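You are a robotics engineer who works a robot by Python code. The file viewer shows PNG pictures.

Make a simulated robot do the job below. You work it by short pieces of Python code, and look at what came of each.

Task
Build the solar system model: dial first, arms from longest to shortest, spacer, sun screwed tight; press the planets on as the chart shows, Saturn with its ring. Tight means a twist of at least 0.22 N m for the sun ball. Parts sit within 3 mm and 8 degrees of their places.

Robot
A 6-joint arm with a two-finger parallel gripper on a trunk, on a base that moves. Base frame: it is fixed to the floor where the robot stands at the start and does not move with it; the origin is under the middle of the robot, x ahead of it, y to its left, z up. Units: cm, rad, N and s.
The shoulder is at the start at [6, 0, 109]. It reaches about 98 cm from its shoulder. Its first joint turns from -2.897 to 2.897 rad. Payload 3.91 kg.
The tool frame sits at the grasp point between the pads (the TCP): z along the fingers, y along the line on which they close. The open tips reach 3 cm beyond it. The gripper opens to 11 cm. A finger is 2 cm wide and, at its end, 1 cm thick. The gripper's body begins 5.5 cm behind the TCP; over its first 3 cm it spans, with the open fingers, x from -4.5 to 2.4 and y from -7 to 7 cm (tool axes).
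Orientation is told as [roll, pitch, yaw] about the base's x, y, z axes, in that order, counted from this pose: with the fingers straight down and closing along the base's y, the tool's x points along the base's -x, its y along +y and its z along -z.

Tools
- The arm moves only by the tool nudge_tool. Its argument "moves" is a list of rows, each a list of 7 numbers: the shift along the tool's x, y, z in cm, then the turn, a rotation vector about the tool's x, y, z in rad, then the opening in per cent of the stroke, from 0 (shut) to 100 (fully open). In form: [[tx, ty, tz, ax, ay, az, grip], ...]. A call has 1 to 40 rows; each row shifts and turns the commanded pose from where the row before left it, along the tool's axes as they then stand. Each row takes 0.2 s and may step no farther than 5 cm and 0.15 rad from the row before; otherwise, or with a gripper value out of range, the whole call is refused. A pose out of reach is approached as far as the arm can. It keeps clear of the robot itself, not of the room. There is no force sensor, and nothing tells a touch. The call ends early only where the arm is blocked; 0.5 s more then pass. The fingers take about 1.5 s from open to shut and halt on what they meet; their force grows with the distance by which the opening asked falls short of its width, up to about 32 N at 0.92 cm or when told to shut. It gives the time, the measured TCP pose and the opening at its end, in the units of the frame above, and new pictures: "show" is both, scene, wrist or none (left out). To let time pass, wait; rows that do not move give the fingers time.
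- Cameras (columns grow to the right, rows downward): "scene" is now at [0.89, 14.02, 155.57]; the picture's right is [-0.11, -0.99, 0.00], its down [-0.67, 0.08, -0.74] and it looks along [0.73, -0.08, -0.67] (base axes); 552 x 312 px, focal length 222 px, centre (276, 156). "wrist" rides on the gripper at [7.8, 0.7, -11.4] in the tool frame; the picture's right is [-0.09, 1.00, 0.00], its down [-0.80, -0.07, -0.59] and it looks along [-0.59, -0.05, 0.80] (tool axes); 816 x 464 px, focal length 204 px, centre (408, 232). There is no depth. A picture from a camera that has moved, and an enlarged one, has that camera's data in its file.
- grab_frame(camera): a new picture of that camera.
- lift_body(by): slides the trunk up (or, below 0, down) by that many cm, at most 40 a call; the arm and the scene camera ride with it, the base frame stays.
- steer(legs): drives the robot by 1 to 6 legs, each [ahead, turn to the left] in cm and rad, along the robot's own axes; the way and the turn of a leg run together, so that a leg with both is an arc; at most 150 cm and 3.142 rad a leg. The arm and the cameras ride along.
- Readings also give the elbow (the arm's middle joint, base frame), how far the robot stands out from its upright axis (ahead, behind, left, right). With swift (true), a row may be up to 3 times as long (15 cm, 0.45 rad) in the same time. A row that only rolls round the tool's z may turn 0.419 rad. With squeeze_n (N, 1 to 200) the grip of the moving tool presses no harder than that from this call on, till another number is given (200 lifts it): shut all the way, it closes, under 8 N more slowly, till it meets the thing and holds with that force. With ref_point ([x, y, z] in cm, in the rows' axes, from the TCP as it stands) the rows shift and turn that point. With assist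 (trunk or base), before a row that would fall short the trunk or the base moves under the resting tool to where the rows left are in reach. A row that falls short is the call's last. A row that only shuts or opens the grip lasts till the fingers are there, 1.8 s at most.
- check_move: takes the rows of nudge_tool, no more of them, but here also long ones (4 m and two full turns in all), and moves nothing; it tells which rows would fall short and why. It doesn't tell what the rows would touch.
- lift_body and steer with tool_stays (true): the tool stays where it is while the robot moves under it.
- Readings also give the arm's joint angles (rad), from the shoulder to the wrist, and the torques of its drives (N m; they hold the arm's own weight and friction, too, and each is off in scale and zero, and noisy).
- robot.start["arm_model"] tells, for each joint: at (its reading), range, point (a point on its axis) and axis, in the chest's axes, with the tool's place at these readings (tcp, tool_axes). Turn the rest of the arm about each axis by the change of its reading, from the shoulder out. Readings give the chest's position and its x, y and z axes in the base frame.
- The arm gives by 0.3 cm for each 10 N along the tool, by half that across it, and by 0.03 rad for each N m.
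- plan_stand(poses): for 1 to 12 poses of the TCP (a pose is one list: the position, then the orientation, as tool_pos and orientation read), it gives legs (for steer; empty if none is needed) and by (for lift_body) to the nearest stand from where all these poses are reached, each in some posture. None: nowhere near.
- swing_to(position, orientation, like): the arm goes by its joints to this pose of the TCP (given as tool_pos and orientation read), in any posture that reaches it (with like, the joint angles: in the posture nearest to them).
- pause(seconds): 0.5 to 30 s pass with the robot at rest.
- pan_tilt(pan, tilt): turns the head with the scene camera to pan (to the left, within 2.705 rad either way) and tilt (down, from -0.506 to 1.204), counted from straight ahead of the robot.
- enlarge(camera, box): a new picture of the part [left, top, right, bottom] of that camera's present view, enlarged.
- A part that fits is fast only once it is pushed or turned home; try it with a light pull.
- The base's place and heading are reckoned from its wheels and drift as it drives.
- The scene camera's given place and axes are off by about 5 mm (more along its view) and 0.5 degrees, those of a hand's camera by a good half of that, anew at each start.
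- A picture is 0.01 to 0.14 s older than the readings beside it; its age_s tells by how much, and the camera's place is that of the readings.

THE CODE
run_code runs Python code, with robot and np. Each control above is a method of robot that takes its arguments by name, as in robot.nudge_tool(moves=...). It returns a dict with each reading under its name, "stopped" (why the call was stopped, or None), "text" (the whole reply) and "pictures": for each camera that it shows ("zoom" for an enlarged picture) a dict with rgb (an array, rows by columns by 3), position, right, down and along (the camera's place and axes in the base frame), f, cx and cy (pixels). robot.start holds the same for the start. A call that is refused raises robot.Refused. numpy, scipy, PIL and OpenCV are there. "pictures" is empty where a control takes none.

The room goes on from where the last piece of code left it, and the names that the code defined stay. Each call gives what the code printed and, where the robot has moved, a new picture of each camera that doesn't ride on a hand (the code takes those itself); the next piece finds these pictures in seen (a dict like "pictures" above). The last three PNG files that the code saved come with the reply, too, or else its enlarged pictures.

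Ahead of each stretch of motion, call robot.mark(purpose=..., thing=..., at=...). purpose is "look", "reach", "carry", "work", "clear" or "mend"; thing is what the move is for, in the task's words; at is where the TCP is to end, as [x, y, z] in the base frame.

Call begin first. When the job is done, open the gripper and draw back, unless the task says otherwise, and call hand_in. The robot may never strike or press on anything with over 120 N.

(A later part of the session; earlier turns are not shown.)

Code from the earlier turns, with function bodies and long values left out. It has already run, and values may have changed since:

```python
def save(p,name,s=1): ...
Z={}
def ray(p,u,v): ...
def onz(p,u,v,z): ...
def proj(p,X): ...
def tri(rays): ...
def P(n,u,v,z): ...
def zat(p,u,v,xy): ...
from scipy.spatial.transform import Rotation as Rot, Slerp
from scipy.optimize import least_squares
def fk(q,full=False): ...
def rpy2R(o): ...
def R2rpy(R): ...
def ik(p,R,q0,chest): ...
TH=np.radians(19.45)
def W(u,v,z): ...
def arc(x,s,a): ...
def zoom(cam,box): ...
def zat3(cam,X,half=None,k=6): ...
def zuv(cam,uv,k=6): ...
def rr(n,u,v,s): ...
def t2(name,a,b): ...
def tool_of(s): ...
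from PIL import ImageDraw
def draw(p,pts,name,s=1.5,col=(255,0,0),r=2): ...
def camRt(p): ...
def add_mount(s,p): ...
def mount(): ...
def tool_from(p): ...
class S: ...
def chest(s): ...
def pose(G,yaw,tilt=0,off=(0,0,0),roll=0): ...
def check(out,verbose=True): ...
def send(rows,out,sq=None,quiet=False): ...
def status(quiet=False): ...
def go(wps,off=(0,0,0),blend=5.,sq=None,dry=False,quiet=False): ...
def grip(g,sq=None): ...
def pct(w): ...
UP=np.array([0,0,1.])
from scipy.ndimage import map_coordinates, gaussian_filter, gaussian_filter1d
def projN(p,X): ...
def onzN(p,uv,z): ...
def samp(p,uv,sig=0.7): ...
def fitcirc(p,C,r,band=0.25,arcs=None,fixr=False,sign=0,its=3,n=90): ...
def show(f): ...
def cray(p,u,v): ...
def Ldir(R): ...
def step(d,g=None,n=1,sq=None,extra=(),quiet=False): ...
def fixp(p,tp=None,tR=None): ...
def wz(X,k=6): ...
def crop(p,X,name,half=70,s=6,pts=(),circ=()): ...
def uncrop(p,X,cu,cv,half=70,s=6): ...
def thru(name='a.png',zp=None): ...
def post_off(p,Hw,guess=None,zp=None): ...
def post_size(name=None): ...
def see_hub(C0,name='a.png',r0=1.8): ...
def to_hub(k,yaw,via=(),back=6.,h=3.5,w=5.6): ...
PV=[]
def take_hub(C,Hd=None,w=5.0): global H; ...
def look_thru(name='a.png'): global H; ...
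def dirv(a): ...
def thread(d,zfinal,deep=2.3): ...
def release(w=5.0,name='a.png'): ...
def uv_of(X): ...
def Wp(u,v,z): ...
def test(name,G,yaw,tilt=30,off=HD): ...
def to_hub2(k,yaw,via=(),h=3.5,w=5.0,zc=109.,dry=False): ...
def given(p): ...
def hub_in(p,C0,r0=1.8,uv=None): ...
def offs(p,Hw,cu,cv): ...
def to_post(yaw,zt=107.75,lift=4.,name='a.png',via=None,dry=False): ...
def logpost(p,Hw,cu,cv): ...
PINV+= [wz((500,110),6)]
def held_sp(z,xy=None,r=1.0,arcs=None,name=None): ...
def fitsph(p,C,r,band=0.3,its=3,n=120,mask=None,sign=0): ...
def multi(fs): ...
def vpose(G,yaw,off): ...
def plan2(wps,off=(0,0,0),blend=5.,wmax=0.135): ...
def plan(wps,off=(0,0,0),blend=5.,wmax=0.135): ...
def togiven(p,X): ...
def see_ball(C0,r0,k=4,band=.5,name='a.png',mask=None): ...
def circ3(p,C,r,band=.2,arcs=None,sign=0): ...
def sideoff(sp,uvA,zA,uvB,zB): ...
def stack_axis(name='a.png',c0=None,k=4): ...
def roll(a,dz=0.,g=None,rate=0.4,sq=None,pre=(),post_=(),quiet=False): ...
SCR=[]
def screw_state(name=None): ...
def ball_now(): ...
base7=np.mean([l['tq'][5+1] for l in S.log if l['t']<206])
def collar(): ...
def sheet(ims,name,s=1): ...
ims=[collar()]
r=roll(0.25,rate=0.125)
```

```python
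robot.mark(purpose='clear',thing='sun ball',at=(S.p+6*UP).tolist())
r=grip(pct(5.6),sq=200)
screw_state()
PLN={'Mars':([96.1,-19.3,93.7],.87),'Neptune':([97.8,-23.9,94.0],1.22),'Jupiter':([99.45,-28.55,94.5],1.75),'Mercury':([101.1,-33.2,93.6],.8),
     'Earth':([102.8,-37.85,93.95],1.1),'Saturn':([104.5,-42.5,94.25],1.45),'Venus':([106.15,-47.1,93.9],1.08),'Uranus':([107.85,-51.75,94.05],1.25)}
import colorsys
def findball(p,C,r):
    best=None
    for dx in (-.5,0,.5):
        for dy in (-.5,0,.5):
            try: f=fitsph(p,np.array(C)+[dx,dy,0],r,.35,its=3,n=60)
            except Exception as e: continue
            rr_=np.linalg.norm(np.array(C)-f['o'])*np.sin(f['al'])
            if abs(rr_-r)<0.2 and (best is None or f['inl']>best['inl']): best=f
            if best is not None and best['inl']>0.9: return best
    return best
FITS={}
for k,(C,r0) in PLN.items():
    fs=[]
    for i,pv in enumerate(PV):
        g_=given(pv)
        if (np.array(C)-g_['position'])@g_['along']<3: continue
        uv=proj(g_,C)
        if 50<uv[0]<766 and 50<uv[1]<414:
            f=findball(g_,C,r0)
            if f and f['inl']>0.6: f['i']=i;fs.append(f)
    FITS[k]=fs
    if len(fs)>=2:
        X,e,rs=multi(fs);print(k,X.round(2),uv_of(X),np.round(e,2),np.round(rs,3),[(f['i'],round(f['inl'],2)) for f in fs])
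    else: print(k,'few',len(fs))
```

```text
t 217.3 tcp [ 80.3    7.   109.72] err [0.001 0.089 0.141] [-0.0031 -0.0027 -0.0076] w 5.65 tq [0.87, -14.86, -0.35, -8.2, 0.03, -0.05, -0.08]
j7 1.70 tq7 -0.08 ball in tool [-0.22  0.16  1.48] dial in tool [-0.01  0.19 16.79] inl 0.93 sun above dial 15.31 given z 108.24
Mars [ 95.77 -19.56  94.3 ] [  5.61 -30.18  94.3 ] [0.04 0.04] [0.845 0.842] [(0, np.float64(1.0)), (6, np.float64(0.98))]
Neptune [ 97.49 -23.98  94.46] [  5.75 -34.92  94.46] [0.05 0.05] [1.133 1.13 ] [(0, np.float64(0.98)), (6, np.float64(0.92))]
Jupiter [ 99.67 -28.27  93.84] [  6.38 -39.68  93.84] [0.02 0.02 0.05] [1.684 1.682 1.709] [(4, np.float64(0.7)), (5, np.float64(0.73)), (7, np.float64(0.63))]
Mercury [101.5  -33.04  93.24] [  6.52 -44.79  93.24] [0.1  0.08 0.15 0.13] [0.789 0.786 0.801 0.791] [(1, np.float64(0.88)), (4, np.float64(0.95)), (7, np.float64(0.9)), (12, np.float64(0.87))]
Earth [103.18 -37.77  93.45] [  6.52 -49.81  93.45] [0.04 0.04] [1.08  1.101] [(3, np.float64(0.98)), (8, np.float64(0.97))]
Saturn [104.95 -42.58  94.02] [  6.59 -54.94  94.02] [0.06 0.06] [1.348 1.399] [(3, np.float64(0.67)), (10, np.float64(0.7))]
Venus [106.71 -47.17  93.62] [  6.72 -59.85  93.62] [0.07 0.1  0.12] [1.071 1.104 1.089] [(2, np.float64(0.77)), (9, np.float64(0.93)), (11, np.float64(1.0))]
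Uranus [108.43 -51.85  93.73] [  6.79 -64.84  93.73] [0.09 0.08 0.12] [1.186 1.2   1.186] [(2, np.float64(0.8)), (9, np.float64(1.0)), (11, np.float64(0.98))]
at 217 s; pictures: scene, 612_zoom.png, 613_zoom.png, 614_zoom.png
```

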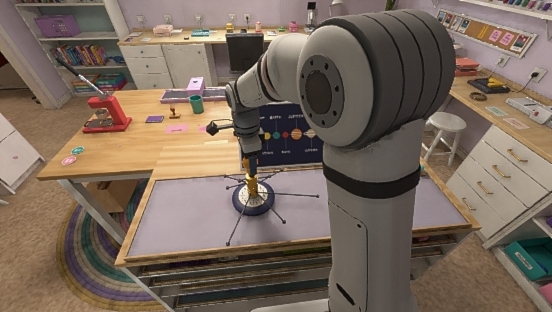

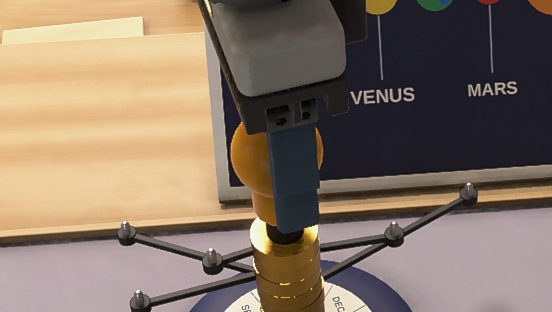

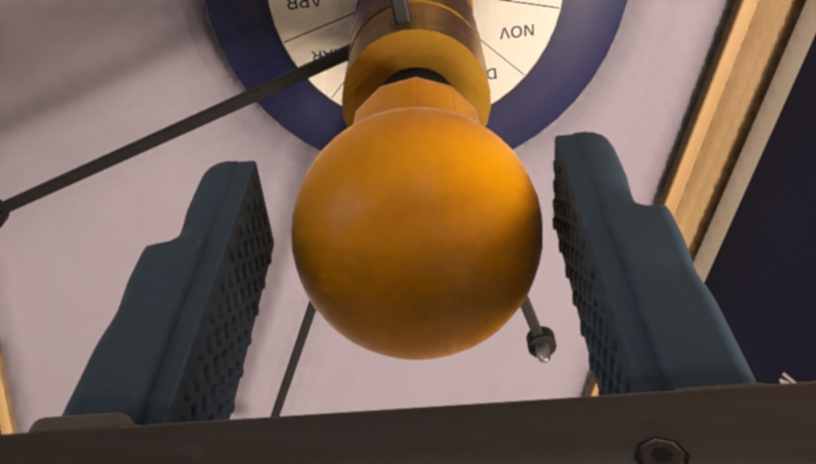

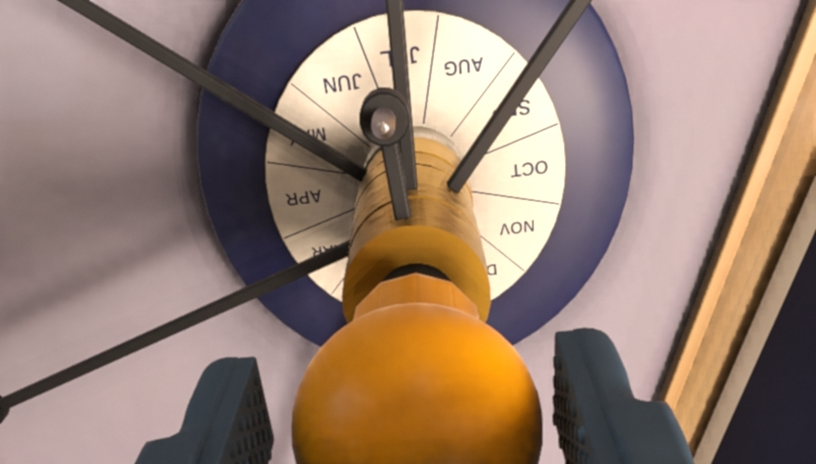

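```python
from scipy.spatial import ConvexHull
def cyl_outline(p,x,y,zt,zb,r,n=72):
    a=np.linspace(0,2*np.pi,n,endpoint=False);e=np.stack([np.cos(a),np.sin(a)],-1)
    o=p['position'];d=o[:2]-[x,y];D=np.linalg.norm(d);near=(e@d/D)>r/D
    return np.c_[np.array([x,y])+r*e,np.where(near,zb,zt)],e,near
def cyl_edges(p,x,y,zt,zb,r,band,sig=0.7):
    X,e,near=cyl_outline(p,x,y,zt,zb,r)
    s=np.linspace(-band,band,41);Q=X[:,None,:]+np.c_[e,np.zeros(len(e))][:,None,:]*s[None,:,None]
    uv=projN(p,Q);I=samp(p,uv,sig).sum(-1);g=gaussian_filter1d(I,1.0,axis=1,order=1)
    k=g[:,2:-2].argmax(1)+2;i=np.arange(len(X))
    den=g[i,k-1]-2*g[i,k]+g[i,k+1];dk=np.clip(0.5*(g[i,k-1]-g[i,k+1])/np.where(np.abs(den)<1e-9,-1e-9,den),-1,1)
    Pp=X+np.c_[e,np.zeros(len(e))]*(s[k]+dk*(s[1]-s[0]))[:,None]
    ok=g[i,k]>0.25*np.percentile(g[i,k],75)
    return projN(p,Pp)[ok],near[ok]
def cyl_res(p,uv,near,x,y,zt,zb,r):
    z=np.where(near,zb,zt);d=p['along']+np.outer((uv[:,0]-p['cx'])/p['f'],p['right'])+np.outer((uv[:,1]-p['cy'])/p['f'],p['down'])
    Pp=p['position']+d*((z-p['position'][2])/d[:,2])[:,None];return np.linalg.norm(Pp[:,:2]-[x,y],axis=1)-r
def fitcyl(p,x,y,zt,zb,r,band=.3,its=4):
    for it in range(its):
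        uv,near=cyl_edges(p,x,y,zt,zb,r,band)
        f=lambda v:cyl_res(p,uv,near,v[0],v[1],zt,zb,r)
        v=least_squares(f,[x,y],loss='soft_l1',f_scale=.02).x;v=least_squares(f,v,loss='cauchy',f_scale=.015).x;x,y=v;band=max(band*.6,.08)
    res=f(v);inl=np.abs(res)<.03
    return dict(x=x,y=y,uv=uv[inl],near=near[inl],inl=inl.sum()/72,med=np.median(res[np.abs(res)<.06]) if (np.abs(res)<.06).any() else 9)
DIAL=np.array([80.44,7.05,92.85])
def dialref(p,fd):
    g_=given(p);Xd=p['position']+(fd['C']-p['position'])*5.0/fd['r']
    Rf=np.array([p['right'],p['down'],p['along']]);Rg=np.array([g_['right'],g_['down'],g_['along']]).T
    g_['position']=DIAL-Rg@(Rf@(Xd-p['position']));return g_
ARM={'Neptune':(261.7,21.8,94.8),'Uranus':(159.7,20.1,95.9),'Saturn':(214.4,16.6,97.0),'Jupiter':(299.2,12.4,98.1),'Mars':(62.2,10.2,99.2),'Earth':(100.3,8.2,100.3),'Venus':(279,5.9,101.4),'Mercury':(110,3.9,102.5)}
VIEWS=[dialref(s[2],s[3]) for s in SCR if s[3]['inl']>0.88]
print(len(VIEWS))
def pinxy(k): a,L,z=ARM[k];return DIAL[:2]+L*dirv(a)[:2]
v=VIEWS[0];draw(v,[np.r_[pinxy(k),ARM[k][2]-.4] for k in ARM],'a.png')
v=VIEWS[-1];draw(v,[np.r_[pinxy(k),ARM[k][2]-.4] for k in ARM],'b.png')
draw(given(fixp(S.pw)),[np.r_[pinxy(k),ARM[k][2]-.4] for k in ARM],'c.png',r=1.5)
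```

```text
35
at 217 s; pictures: a.png, b.png, c.png
```

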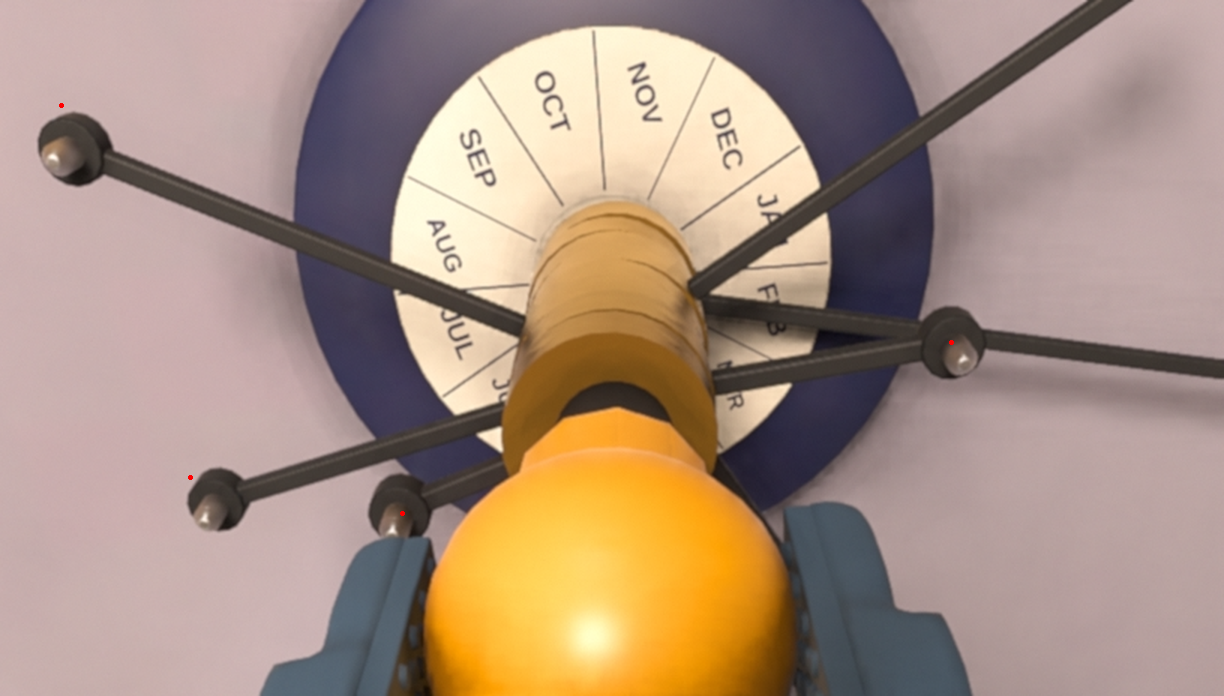

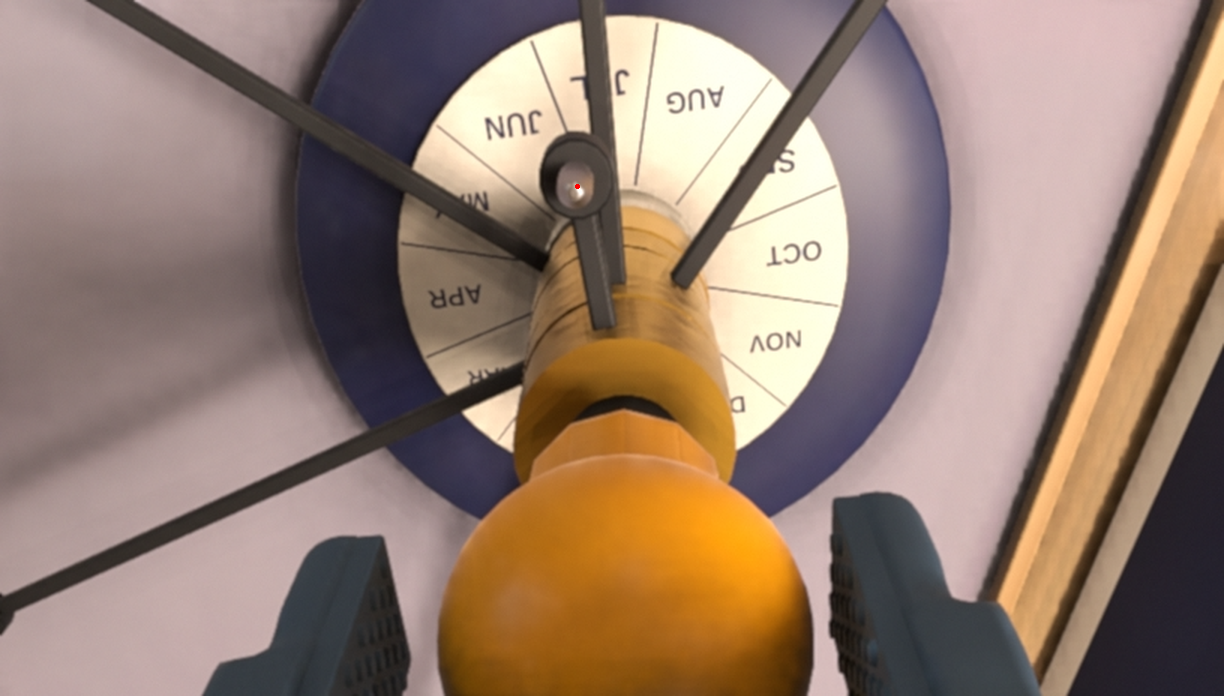

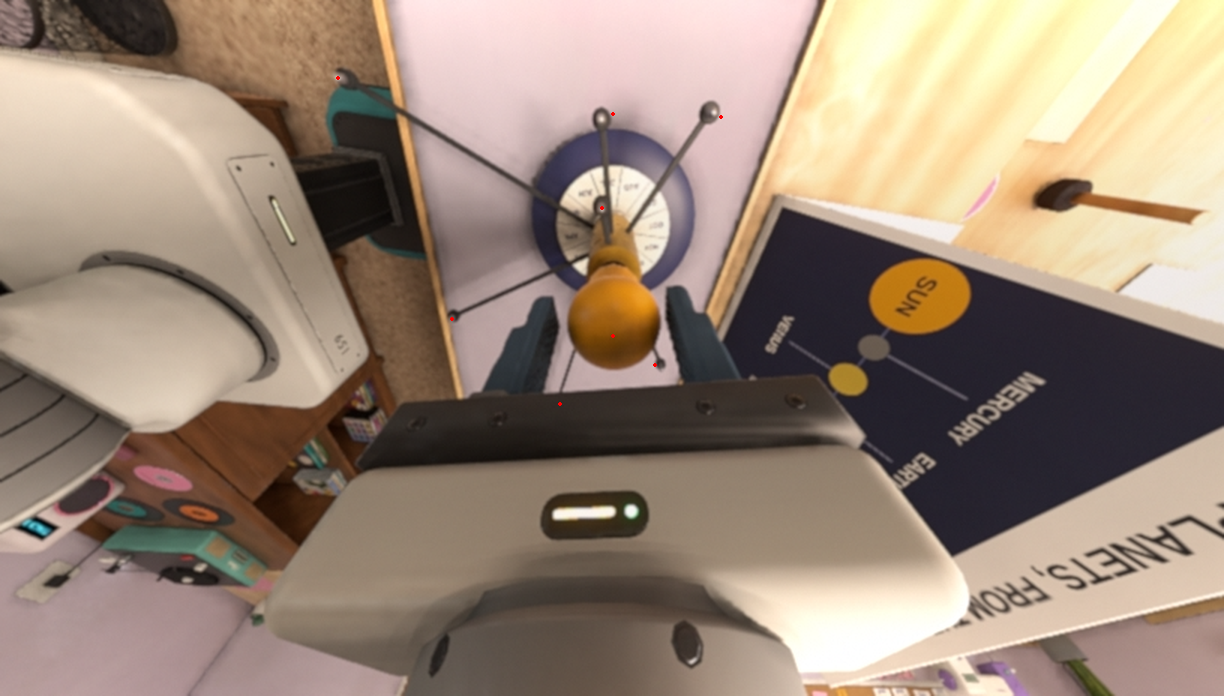

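```python
init={k:onz(VIEWS[0],u/1.5,v/1.5,ARM[k][2]-.6)[:2] for k,(u,v) in {'Mars':(75,148),'Earth':(216,497),'Mercury':(400,506),'Venus':(953,341)}.items()}
init['Jupiter']=onz(VIEWS[-1],0,0,0)[:2]*0+onz(given(fixp(S.pw)),660/1.5,363/1.5,97.5)[:2]
OBS=[]
for k,(x,y) in init.items():
    zt=ARM[k][2]-.4
    for j,v in enumerate(VIEWS):
        uv=proj(v,[x,y,zt])
        if not(30<uv[0]<786 and 30<uv[1]<434): continue
        try: f=fitcyl(v,x,y,zt,zt-.65,.55,band=.35)
        except Exception: continue
        if f['inl']>0.55: OBS.append((k,j,f))
names=list(init)
def rotview(v,w):
    Rc=np.array([v['right'],v['down'],v['along']]).T;dc=Rc.T@(DIAL-v['position']);Rn=Rc@Rot.from_rotvec(w).as_matrix()
    q=dict(v);q['right'],q['down'],q['along']=Rn.T;q['position']=DIAL-Rn@dc;return q
def F(x,rot=True):
    res=[];vs={}
    for k,j,f in OBS:
        i=names.index(k)
        if j not in vs: vs[j]=rotview(VIEWS[j],x[-3:] if rot else np.zeros(3))
        res.append(cyl_res(vs[j],f['uv'],f['near'],x[3*i],x[3*i+1],x[3*i+2],x[3*i+2]-x[-5],x[-4]))
    return np.concatenate(res)
x0=np.r_[np.concatenate([[*init[k],ARM[k][2]-.4] for k in names]),.65,.55,0,0,0]
s=least_squares(F,x0,loss='soft_l1',f_scale=.03,x_scale=np.r_[np.ones(len(x0)-3),.01,.01,.01])
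print('rms',np.sqrt(np.mean(s.fun**2)),'h,r',s.x[-5:-3].round(3),'rot',s.x[-3:].round(4))
for i,k in enumerate(names):
    X=s.x[3*i:3*i+3];d=X[:2]-DIAL[:2];print(k,X.round(2),'len %.2f'%np.linalg.norm(d),'dir %.1f'%(np.degrees(np.arctan2(d[1],d[0])-TH)%360),sum(o[0]==k for o in OBS))
```

```text
rms 0.012571199875145671 h,r [0.602 0.538] rot [-0.0005  0.0104 -0.0141]
Mars [81.08 16.97 98.86] len 9.94 dir 66.9 4
Earth [75.83 13.56 99.93] len 7.98 dir 105.8 5
Mercury [ 77.86  10.07 102.09] len 3.97 dir 111.1 6
Venus [ 83.3    1.82 101.  ] len 5.96 dir 279.2 4
Jupiter [ 46.98 -14.61  93.28] len 39.86 dir 193.5 0
at 217 s; pictures: none, as the robot has not moved
```

```python
s=least_squares(lambda x:F(x,False),x0,loss='soft_l1',f_scale=.03)
PIN={}
for i,k in enumerate(names[:4]): PIN[k]=s.x[3*i:3*i+3].copy()
for i,k in enumerate(['Neptune','Uranus','Saturn','Jupiter','Mars','Earth','Venus','Mercury']):
    z=94.46+1.093*i
    if k in PIN: PIN[k][2]=z
    else: PIN[k]=np.r_[pinxy(k),z]
pv=given(PINV[0]);c=onz(pv,498,212,PIN['Saturn'][2]-.1);f=fitcyl(pv,c[0],c[1],c[2],c[2]-.6,.54,band=.25);print('Saturn boss',round(f['x'],2),round(f['y'],2),f['inl'],f['med'],PIN['Saturn'])
xy=(f['x'],f['y']);tip=zat(pv,643,139,xy);print('tip',tip,'length',tip[2]-c[2],'taper starts',zat(pv,603,160,xy)[2]-c[2])
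draw(pv,list(f['uv'])+[np.r_[xy,c[2]+h]+r_*np.array([np.cos(a),np.sin(a),0]) for h,r_ in ((0,.25),(.6,.25),(tip[2]-c[2],.08)) for a in np.linspace(0,6.3,16)],'a.png',r=1.3)
# planets' stems
pv=given(PV[9]);f=[x for x in FITS['Uranus'] if x['i']==9][0];Xc=f['o']+f['d']*1.2/np.sin(f['al']);print(Xc)
draw(pv,[Xc-UP*h+r_*np.array([np.cos(a),np.sin(a),0]) for h,r_ in ((2.3,.5),) for a in np.linspace(0,6.3,24)]+list(f['pts']),'b.png',r=1.3)
pv=given(PV[8]);draw(pv,[np.array([104.9,-42.55,93.9])+UP*h+r_*np.array([np.cos(a),np.sin(a),0]) for h,r_ in ((-2.5,.5),(-.45,1.6)) for a in np.linspace(0,6.3,24)],'c.png',r=1.3)
```

```text
Saturn boss 70.57 -5.83 0.7777777777777778 0.00511020923765354 [70.64763946 -6.35409173 96.646     ]
tip [70.56030492 -5.83552157 97.36508216] length 0.8190821561233008 taper starts 0.6036016326365257
[108.36453261 -51.86764803  93.6965594 ]
at 217 s; pictures: a.png, b.png, c.png
```

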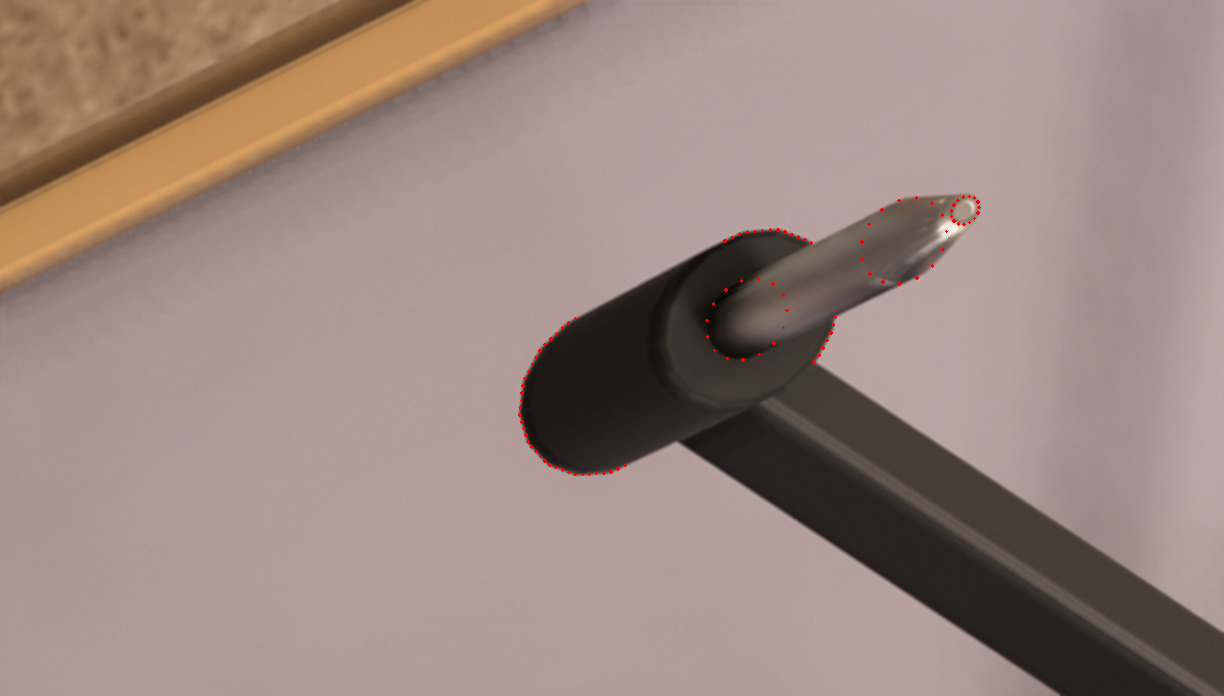

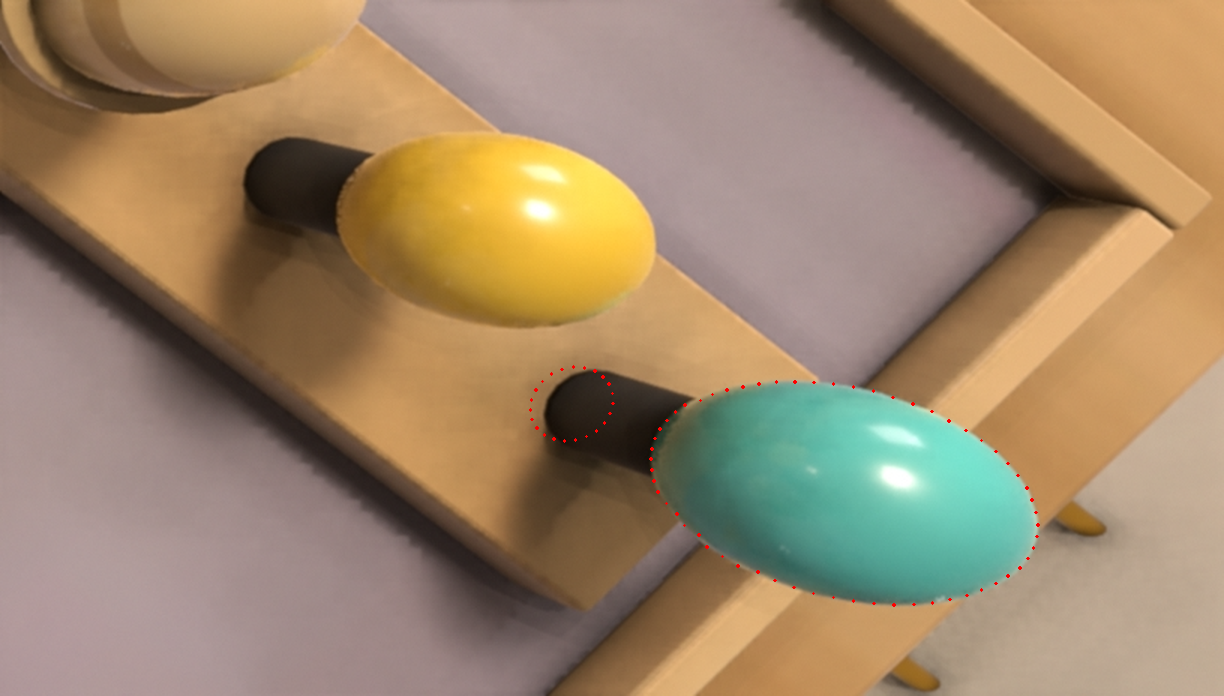

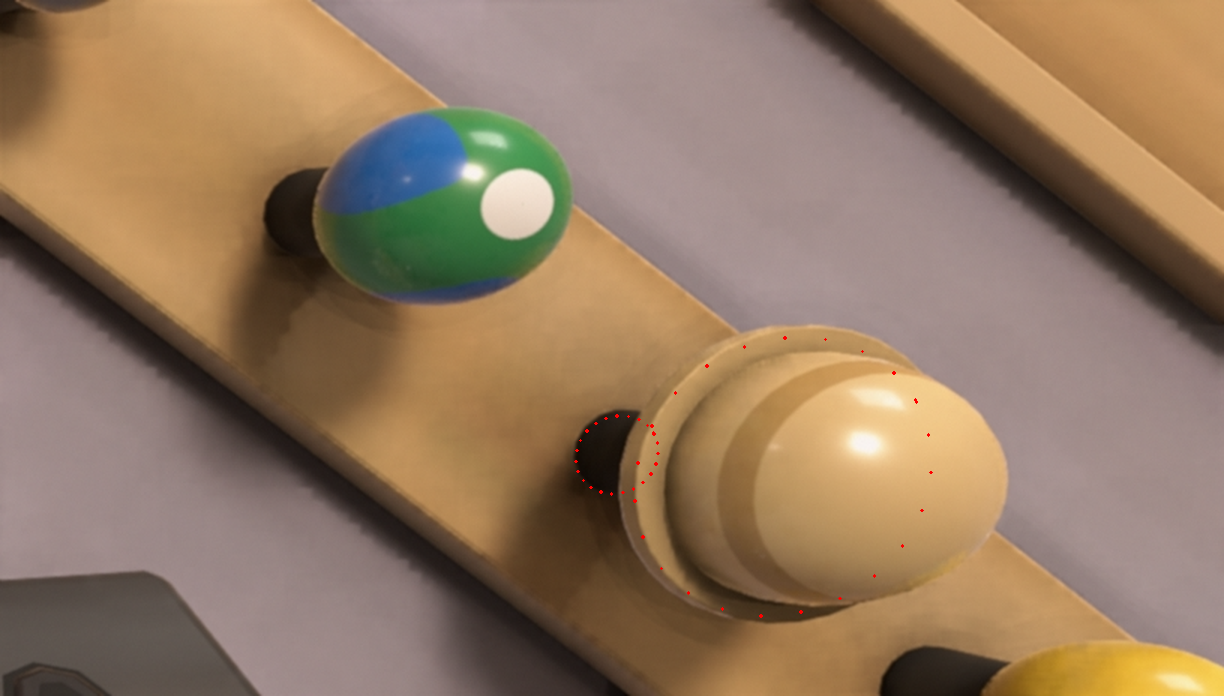

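```python
ZB=91.55
for k in PLN:
    out_=[]
    for f in FITS[k]:
        pv=given(PV[f['i']]);o=f['o'];d=f['d']
        el=np.degrees(np.arccos(-d[2]))
        if el<30: continue
        r0={'Mars':.9,'Neptune':1.2,'Jupiter':1.7,'Mercury':.8,'Earth':1.1,'Saturn':1.4,'Venus':1.1,'Uranus':1.2}[k]
        Xc=o+d*(ZB+r0+.93-o[2])/d[2];a0=np.degrees(np.arctan2(-d[1],-d[0]))
        try: fc=fitcirc(pv,np.r_[Xc[:2],ZB],.5,.35,arcs=[(a0-70,a0+70)],fixr=True,sign=1,its=4)
        except Exception: continue
        t=((fc['C'][:2]-o[:2])@d[:2])/(d[:2]@d[:2]);X=o+t*d
        print(k,f['i'],'el %.0f'%el,'inl %.2f'%fc['inl'],'xy',fc['C'][:2].round(2),'miss %.2f'%np.linalg.norm(X[:2]-fc['C'][:2]),'r %.3f'%(t*np.sin(f['al'])),'h %.2f'%(X[2]-ZB))
```

```text
Mars 0 el 45 inl 1.00 xy [ 96.26 -18.89] miss 0.00 r 0.886 h 1.89
Mars 6 el 35 inl 0.97 xy [ 95.99 -18.95] miss 0.00 r 0.886 h 1.88
Neptune 0 el 41 inl 1.00 xy [ 98.01 -23.58] miss 0.01 r 1.183 h 2.15
Jupiter 4 el 52 inl 1.00 xy [ 99.75 -28.59] miss 0.03 r 1.659 h 2.57
code15:34: RuntimeWarning: Mean of empty slice.
  return dict(C=C,r=r,inl=inl.mean(),rms=float(np.sqrt(np.mean(res[inl]**2))) if inl.any() else 9,pts=Pp[inl],uv=projN(p,C))
numpy/_core/_methods.py:144: RuntimeWarning: invalid value encountered in scalar divide
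  ret = ret.dtype.type(ret / rcount)
Jupiter 5 el 52 inl nan xy [ 99.73 -28.67] miss 0.00 r 1.651 h 2.63
Mercury 1 el 40 inl 0.94 xy [101.52 -32.98] miss 0.01 r 0.787 h 1.79
Mercury 4 el 43 inl 1.00 xy [101.49 -33.21] miss 0.02 r 0.780 h 1.78
Mercury 12 el 56 inl 0.97 xy [101.59 -33.1 ] miss 0.01 r 0.789 h 1.80
Earth 3 el 35 inl 0.97 xy [103.22 -37.84] miss 0.01 r 1.072 h 2.05
Earth 8 el 38 inl 0.94 xy [103.04 -37.7 ] miss 0.02 r 1.090 h 2.06
Saturn 10 el 50 inl 1.00 xy [105.09 -42.49] miss 0.01 r 1.410 h 2.30
Venus 9 el 52 inl 0.91 xy [106.58 -47.13] miss 0.00 r 1.100 h 2.07
Venus 11 el 48 inl 0.97 xy [106.84 -47.19] miss 0.01 r 1.092 h 2.07
Uranus 9 el 57 inl 0.94 xy [108.35 -51.86] miss 0.00 r 1.199 h 2.16
Uranus 11 el 47 inl 1.00 xy [108.59 -51.89] miss 0.01 r 1.191 h 2.15
at 217 s; pictures: none, as the robot has not moved
```

```python
RAD={'Mars':.9,'Neptune':1.2,'Jupiter':1.7,'Mercury':.8,'Earth':1.1,'Saturn':1.4,'Venus':1.1,'Uranus':1.2}
HH={k:0.9*r_+1.09 for k,r_ in RAD.items()}
RACK={'Mars':[96.2,-18.9],'Neptune':[97.95,-23.6],'Jupiter':[99.72,-28.35],'Mercury':[101.5,-33.07],'Earth':[103.2,-37.77],'Saturn':[104.95,-42.48],'Venus':[106.7,-47.17],'Uranus':[108.45,-51.87]}
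RACK={k:np.r_[v,91.5+HH[k]] for k,v in RACK.items()}
GP=np.array([0,0,2.0])
def to_planet(k,yaw,up=5.,via=(),h=3.3,dry=False,gp=None):
    gp=GP if gp is None else gp
    w=2*RAD[k]+1.3+(0.5 if k=='Saturn' else 0);pg,Rg=vpose(RACK[k],yaw,gp)
    wps=[(S.p+up*UP,S.R,S.g,2.5,2.)]+[(*vpose(X,y,gp),pct(w),4.5,6.) for X,y in via]+[(pg+(h+3.5)*UP,Rg,pct(w),4.5,3.),(pg+h*UP,Rg,pct(w),2.)]
    return go(wps,gp,dry=dry)
def see_planet(k,name='a.png'):
    C=RACK[k];p=wz(C,6);f=findball(p,C,RAD[k]);f=fitsph(p,f['o']+f['d']*f['D'],f['D']*np.sin(f['al']),.1)
    Xs=f['o']+f['d']*RAD[k]*.995/np.sin(f['al'])
    zc=C[2]-(S.mp-S.p)[2];Xz=f['o']+f['d']*(zc-f['o'][2])/f['d'][2]
    print(k,'inl %.2f'%f['inl'],'by size',Xs.round(2),'by height',Xz.round(2),'given',togiven(p,Xs).round(2))
    draw(p,f['pts'],name,s=1,r=1);X=(Xs+Xz)/2
    return X,togiven(p,X)
robot.mark(purpose='reach',thing='Neptune',at=vpose(RACK['Neptune'],-85,GP)[0].tolist())
r=to_planet('Neptune',-85,up=6.)
X,Xg=see_planet('Neptune');save(S.pw,'w.png')
```

```text
rows 14 ik err 0.00 limit margin 0.67 min j6 0.83 max dq 0.09 end q [0.36 0.52 0.   1.79 0.   0.83 1.15]
t 220.6 tcp [ 97.75 -23.63  99.17] err [-0.197 -0.034  0.203] [ 0.0003 -0.0028 -0.0019] w 3.64 tq [0.19, -19.05, -0.38, -7.15, -0.04, -0.1, -0.01]
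Neptune inl 0.88 by size [ 98.19 -23.86  93.43] by height [ 98.18 -23.84  93.47] given [ 97.99 -23.87  93.64]
at 221 s; pictures: scene, a.png, w.png
```

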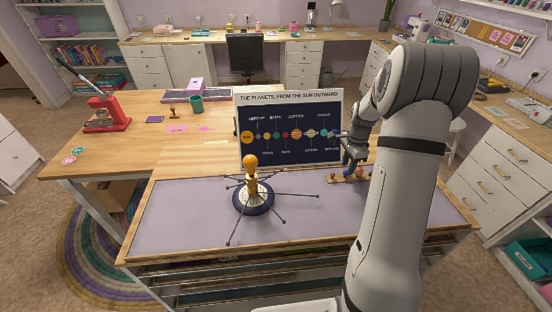

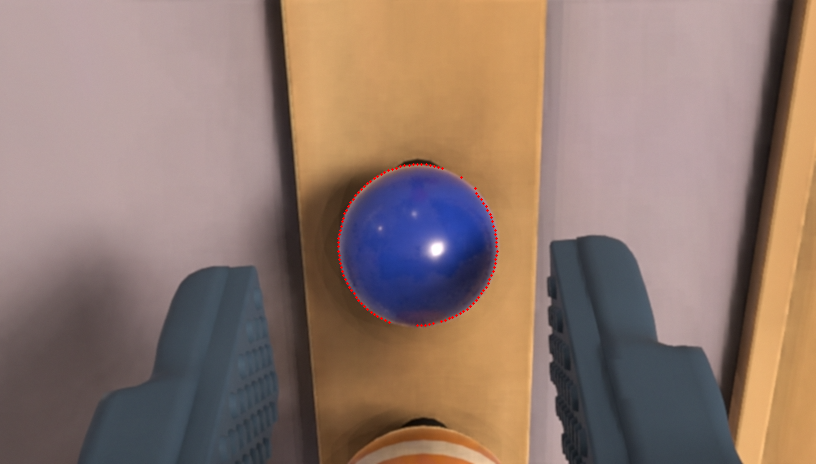

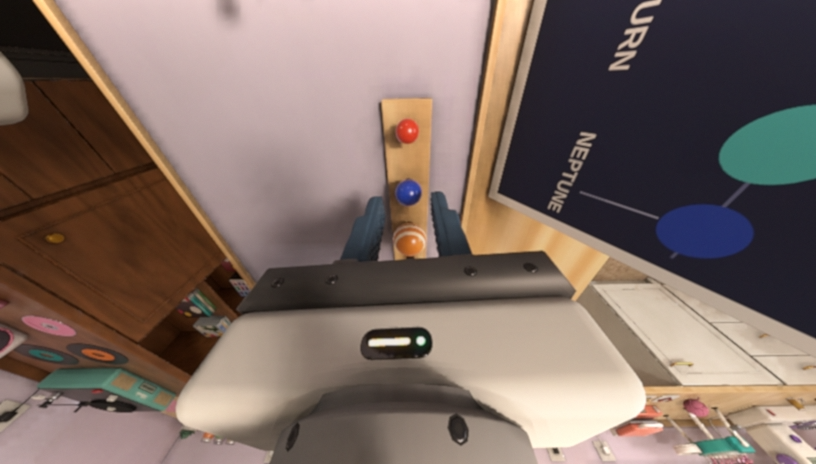

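```python
def ball_tool(k,T0,name=None):
    X0=S.p+S.R@T0;p=wz(X0,6);f=findball(p,X0,RAD[k]);f=fitsph(p,f['o']+f['d']*f['D'],f['D']*np.sin(f['al']),.08)
    X=f['o']+f['d']*RAD[k]*.995/np.sin(f['al']);T_=S.R.T@(X-S.p)
    zc=RACK[k][2]-(S.mp-S.p)[2];Xz=f['o']+f['d']*(zc-f['o'][2])/f['d'][2]
    print(k,'inl %.2f'%f['inl'],'in tool by size',T_.round(3),'by rack height',(S.R.T@(Xz-S.p)).round(3) if abs(zc-X[2])<1 else '')
    if name: draw(p,f['pts'],name,s=1.5,r=1)
    return T_,f,p
def down_planet(k,X,Xg,gp=None):
    gp=GP if gp is None else gp
    tg=0.65*X+0.35*Xg;pg=tg-S.R@gp;w=2*RAD[k]+0.9+(0.5 if k=='Saturn' else 0)
    rows,out=plan([(pg+1.6*UP,S.R,pct(w),1.6,.8),(pg,S.R,pct(w),.9)])
    for x in rows: x[6]=pct(w)
    send(rows,out)
    return ball_tool(k,gp,'a.png')
T_,f,p=down_planet('Neptune',X,Xg)
```

```text
t 222.0 tcp [ 98.06 -23.85  95.62] err [-0.059  0.005  0.097] [ 0.001  -0.0026 -0.0023] w 3.34 tq [0.59, -20.79, -0.42, -6.57, 0.01, 0.01, -0.04]
Neptune inl 0.77 in tool by size [-0.008 -0.02   1.836] by rack height [-0.073 -0.027  1.947]
at 222 s; pictures: scene, a.png
```

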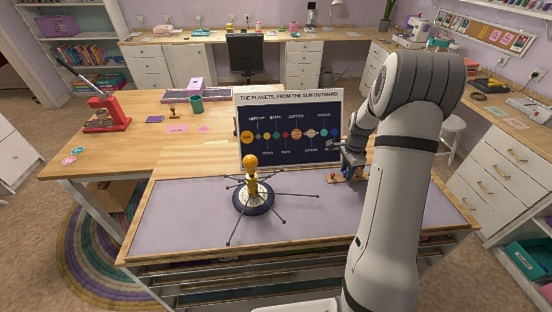

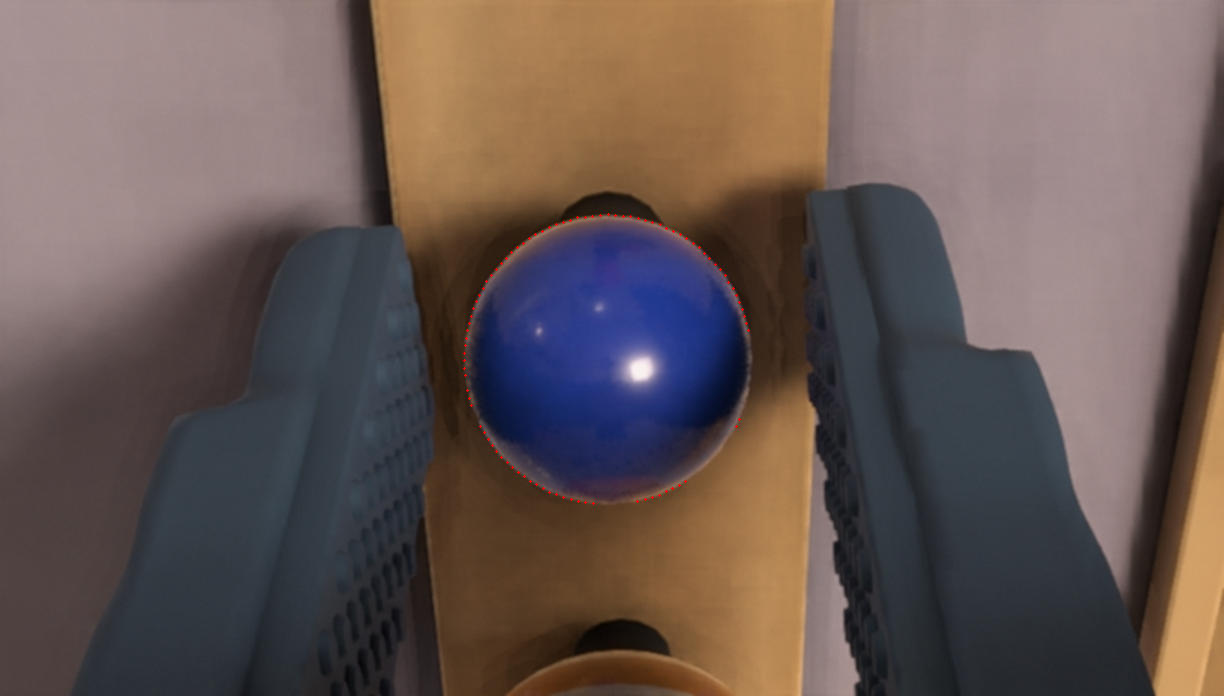

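```python
def stem_fit(k,T_,p):
    X=S.p+S.R@T_;a0=np.degrees(np.arctan2(S.R[1,0],S.R[0,0]))
    span={'Jupiter':25,'Saturn':25}.get(k,45 if RAD[k]>1.15 else 60)
    fc=fitcirc(p,X-UP*HH[k],.5,.13,arcs=[(a0-span,a0+span)],fixr=True,sign=1,its=3,n=180)
    d=S.R.T@(fc['C']-X);print('stem foot off the ball axis',d[:2].round(3),'inl %.2f'%fc['inl']);return d[:2],fc
def pick_planet(k,T0):
    global HP,ST0
    X0=S.p+S.R@T0;ST0,_=stem_fit(k,T0,wz(X0,6))
    r=grip(0,sq=20)
    HP,f,p=ball_tool(k,T0,'c.png');stem_fit(k,HP,p)
    assert abs(r['width']-2*RAD[k])<0.45,r['width']
def carry_planet(k,yaw,via=(),gap=1.6,lift=5.,dry=False):
    X=S.p+S.R@HP;R=vpose(X,yaw,HP)[1];tg=PIN[k]+UP*(0.82+gap+HH[k])
    wps=[(S.p+1.2*UP,S.R,0,.9,.3),(S.p+lift*UP,S.R,0,2.5,2.5)]+[(*vpose(Y,y,HP),0,4.3,5.) for Y,y in via]+[(tg+2.5*UP-R@HP,R,0,4.,2.),(tg-R@HP,R,0,1.2)]
    return go(wps,HP,dry=dry)
pick_planet('Neptune',T_)
robot.mark(purpose='carry',thing='Neptune',at=(PIN['Neptune']+UP*(HH['Neptune']+2)).tolist())
r=carry_planet('Neptune',-85)
HP,f,p=ball_tool('Neptune',HP);stem_fit('Neptune',HP,p)
pp=wz(PIN['Neptune']+UP*1.5,6);draw(pp,[PIN['Neptune']],'a.png',r=1.5)
Z['s10']=zat3('scene',PIN['Neptune']+UP*2);save(Z['s10'],'b.png',2)
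```

```text
stem foot off the ball axis [ 0.002 -0.003] inl 1.00
t 223.0 tcp [ 98.09 -23.84  95.65] err [-0.026  0.013  0.127] [ 0.0008 -0.002  -0.0021] w 2.23 tq [0.29, -20.18, -0.18, -6.85, -0.01, 0.04, 0.0]
Neptune inl 0.63 in tool by size [-0.072 -0.002  2.035] by rack height [-0.038  0.001  1.977]
stem foot off the ball axis [-0.     0.005] inl 1.00
rows 10 ik err 0.00 limit margin 0.40 min j6 0.72 max dq 0.10 end q [0.13 0.25 0.   2.17 0.   0.72 1.39]
t 225.4 tcp [ 84.43 -14.01 101.07] err [-0.194  0.26  -0.013] [-0.001  -0.0034 -0.0024] w 2.23 tq [0.44, -14.5, -0.65, -6.58, -0.06, 0.08, -0.04]
Neptune inl 0.68 in tool by size [-0.096 -0.006  2.043] by rack height 
stem foot off the ball axis [0.01  0.022] inl 0.87
at 225 s; pictures: scene, c.png, a.png, b.png
```

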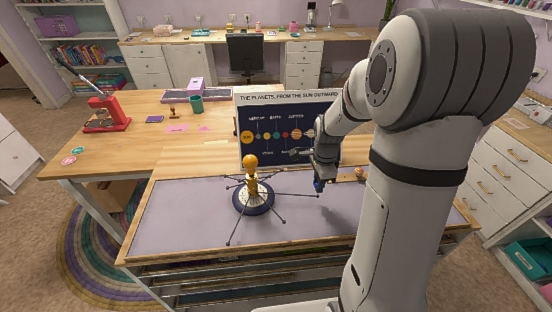

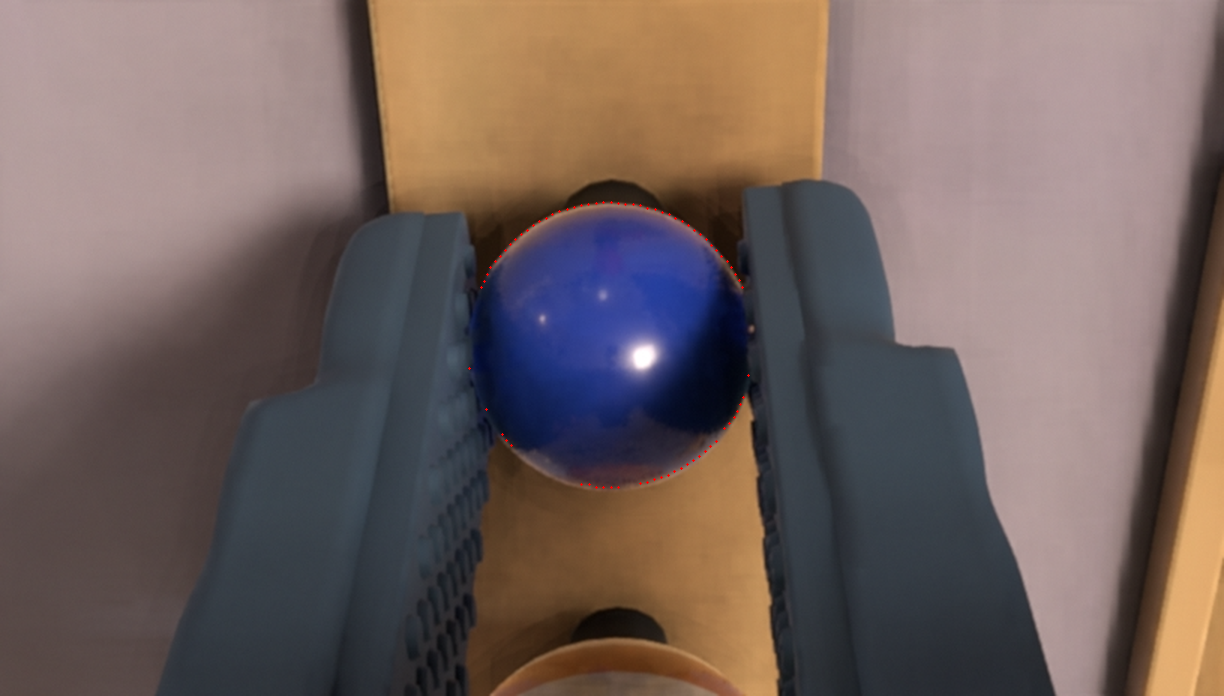

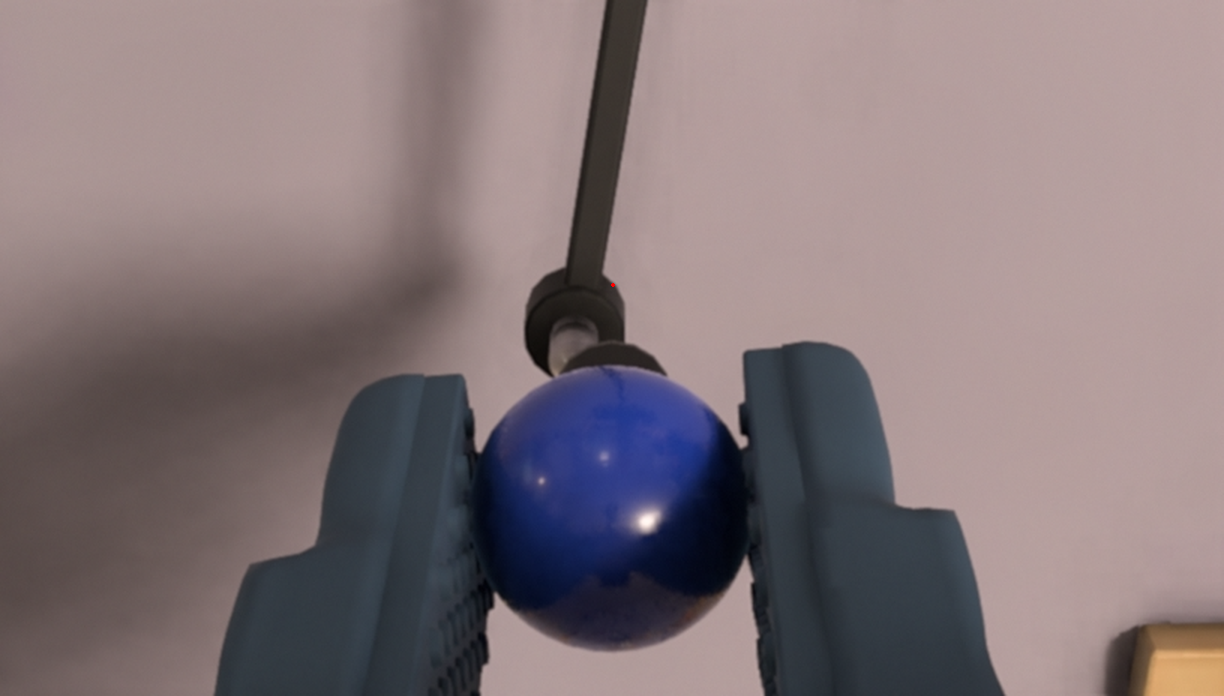

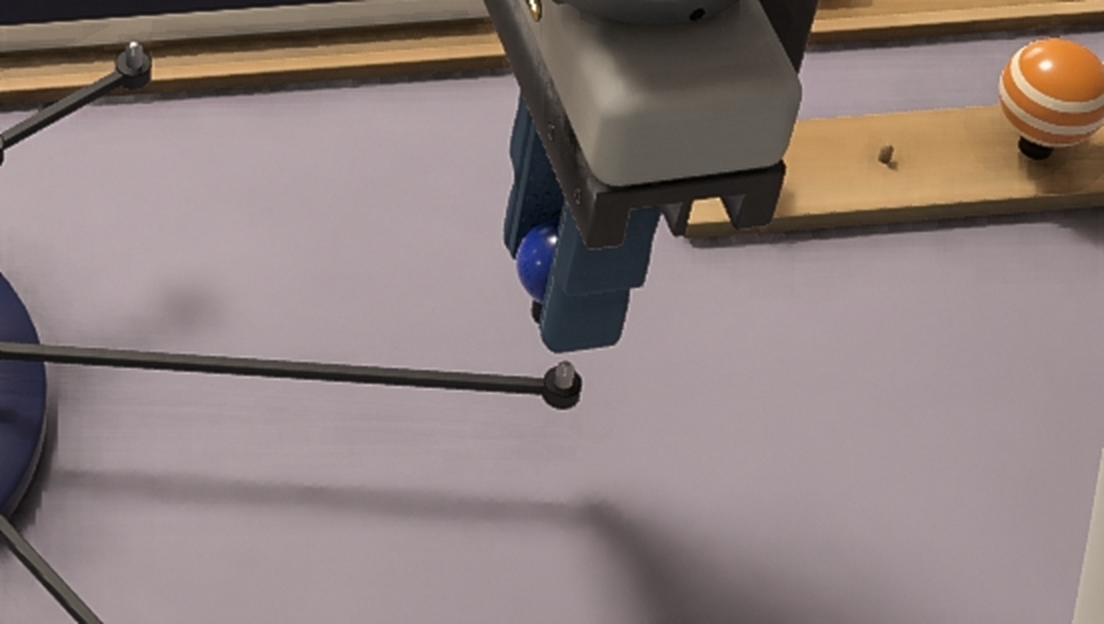

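```python
def findboss(p,X,band=.25,search=.7):
    best=None
    for dx in np.arange(-search,search+.01,.35):
        for dy in np.arange(-search,search+.01,.35):
            try: f=fitcyl(p,X[0]+dx,X[1]+dy,X[2],X[2]-.6,.54,band=band,its=3)
            except Exception: continue
            if best is None or f['inl']>best['inl']: best=f
    return fitcyl(p,best['x'],best['y'],X[2],X[2]-.6,.54,band=.1,its=2)
def fitsph_fixed(p,C,r,band,arcs,its=3):
    o=np.array(p['position'],float);d=np.array(C,float)-o;D=np.linalg.norm(d);d/=D;al=np.arcsin(r/D);b=band/D
    a=np.radians(np.concatenate([np.arange(x,y,3.) for x,y in arcs]));n=len(a)
    for it in range(its):
        e1=np.cross(d,UP);e1/=np.linalg.norm(e1);e2=np.cross(e1,d)   # e1 right, e2 up
        e=np.outer(np.cos(a),e1)+np.outer(np.sin(a),e2);s=np.linspace(-b,b,41);A=al+s
        X=o+d*np.cos(A)[None,:,None]+e[:,None,:]*np.sin(A)[None,:,None]
        g=np.linalg.norm(gaussian_filter1d(samp(p,projN(p,X),.5),1.,axis=1,order=1),axis=-1);k=g[:,2:-2].argmax(1)+2;i=np.arange(n)
        den=g[i,k-1]-2*g[i,k]+g[i,k+1];dk=np.clip(0.5*(g[i,k-1]-g[i,k+1])/np.where(np.abs(den)<1e-9,-1e-9,den),-1,1)
        A=al+s[k]+dk*(s[1]-s[0]);Q=d*np.cos(A)[:,None]+e*np.sin(A)[:,None];px=1/p['f']
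        def f(v):
            dd=d+e1*v[0]+e2*v[1];dd/=np.linalg.norm(dd);return np.arccos(np.clip(Q@dd,-1,1))-al
        v=least_squares(f,[0,0],loss='soft_l1',f_scale=px,x_scale=px).x;v=least_squares(f,v,loss='cauchy',f_scale=.5*px,x_scale=px).x
        res=f(v);d=d+e1*v[0]+e2*v[1];d/=np.linalg.norm(d);b=max(b*.5,3*px)
    inl=np.abs(res)<.8*px
    return dict(o=o,d=d,inl=inl.mean(),pts=projN(p,o+Q[inl]),D=D)
def wrist_off(k,name='a.png',search=.7,guess=None):
    X=S.p+S.R@HP;Pz=PIN[k][2]-(S.mp-S.p)[2]*0.6
    g=np.r_[X[:2] if guess is None else guess,Pz];p=wz(g+UP*1.2,6);f=findboss(p,g,search=search)
    d=np.array([f['x'],f['y']])-X[:2];dt=(S.R.T@np.r_[d,0])[:2]
    print('boss inl %.2f size %+.3f'%(f['inl'],f['med']),'offset world',d.round(3),'tool',dt.round(3),'foot gap to pin tip %.2f'%(X[2]-HH[k]-Pz-.82),'pin given',togiven(p,[f['x'],f['y'],Pz]).round(2))
    if name:
        im=crop(p,g+UP*1.3,None,half=130,s=4);dr=ImageDraw.Draw(im);u,v=proj(p,g+UP*1.3)
        for q in f['uv']:
            a,b=(q-[int(u-130),int(v-97.5)])*4;dr.ellipse([a-1.5,b-1.5,a+1.5,b+1.5],fill=(255,0,0))
        im.save(name)
    return d,f,p
def scene_off(k,arcs,pin_uv=None,ball_uv=None,name='b.png',d0=(0,0),sp=None):
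    X=S.mp+S.R@HP;sp=zat3('scene',X-UP*2) if sp is None else sp
    g=np.r_[X[:2]+d0,PIN[k][2]] if pin_uv is None else onz(sp,pin_uv[0]/2,pin_uv[1]/2,PIN[k][2])
    fb=findboss(sp,g,band=.25,search=0 if pin_uv else .7);B=np.array([fb['x'],fb['y'],PIN[k][2]])
    c=X+np.r_[B[:2]-X[:2]-d0,0] if ball_uv is None else onz(sp,ball_uv[0]/2,ball_uv[1]/2,X[2])
    fs=fitsph_fixed(sp,c,RAD[k]*.995,.3,arcs);A=fs['o']+fs['d']*(X[2]-fs['o'][2])/fs['d'][2]
    dh=A-sp['position'];dh[2]=0;dh/=np.linalg.norm(dh);n=np.array([-dh[1],dh[0],0])
    print('scene: boss inl %.2f ball inl %.2f lateral %.3f (wrist says %.3f) depth %.3f (wrist %.3f)'%(fb['inl'],fs['inl'],(B-A)@n,np.r_[d0,0]@n,(B-A)@dh,np.r_[d0,0]@dh),'n',n.round(2))
    if name:
        u,v=proj(sp,A-UP*2);im=crop(sp,A-UP*2,None,half=75,s=6);dr=ImageDraw.Draw(im)
        for q in np.vstack([fb['uv'],fs['pts']]):
            a,b=(q-[int(u-75),int(v-56.25)])*6;dr.ellipse([a-1.5,b-1.5,a+1.5,b+1.5],fill=(255,0,0))
        im.save(name)
    return (B-A)@n,n
HP=np.array([-0.06,0,1.98])
d,f,p=wrist_off('Neptune')
scene_off('Neptune',[(100,235)],pin_uv=(562,383),ball_uv=(555,263),d0=d,sp=Z['s10'])
```

```text
boss inl 0.61 size -0.005 offset world [-0.187 -0.702] tool [-0.562 -0.461] foot gap to pin tip 1.65 pin given [ 84.28 -14.76  94.46]
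scene: boss inl 0.76 ball inl 0.69 lateral -0.692 (wrist says -0.707) depth -0.267 (wrist -0.167) n [0.03 1.   0.  ]
at 225 s; pictures: a.png, b.png
```

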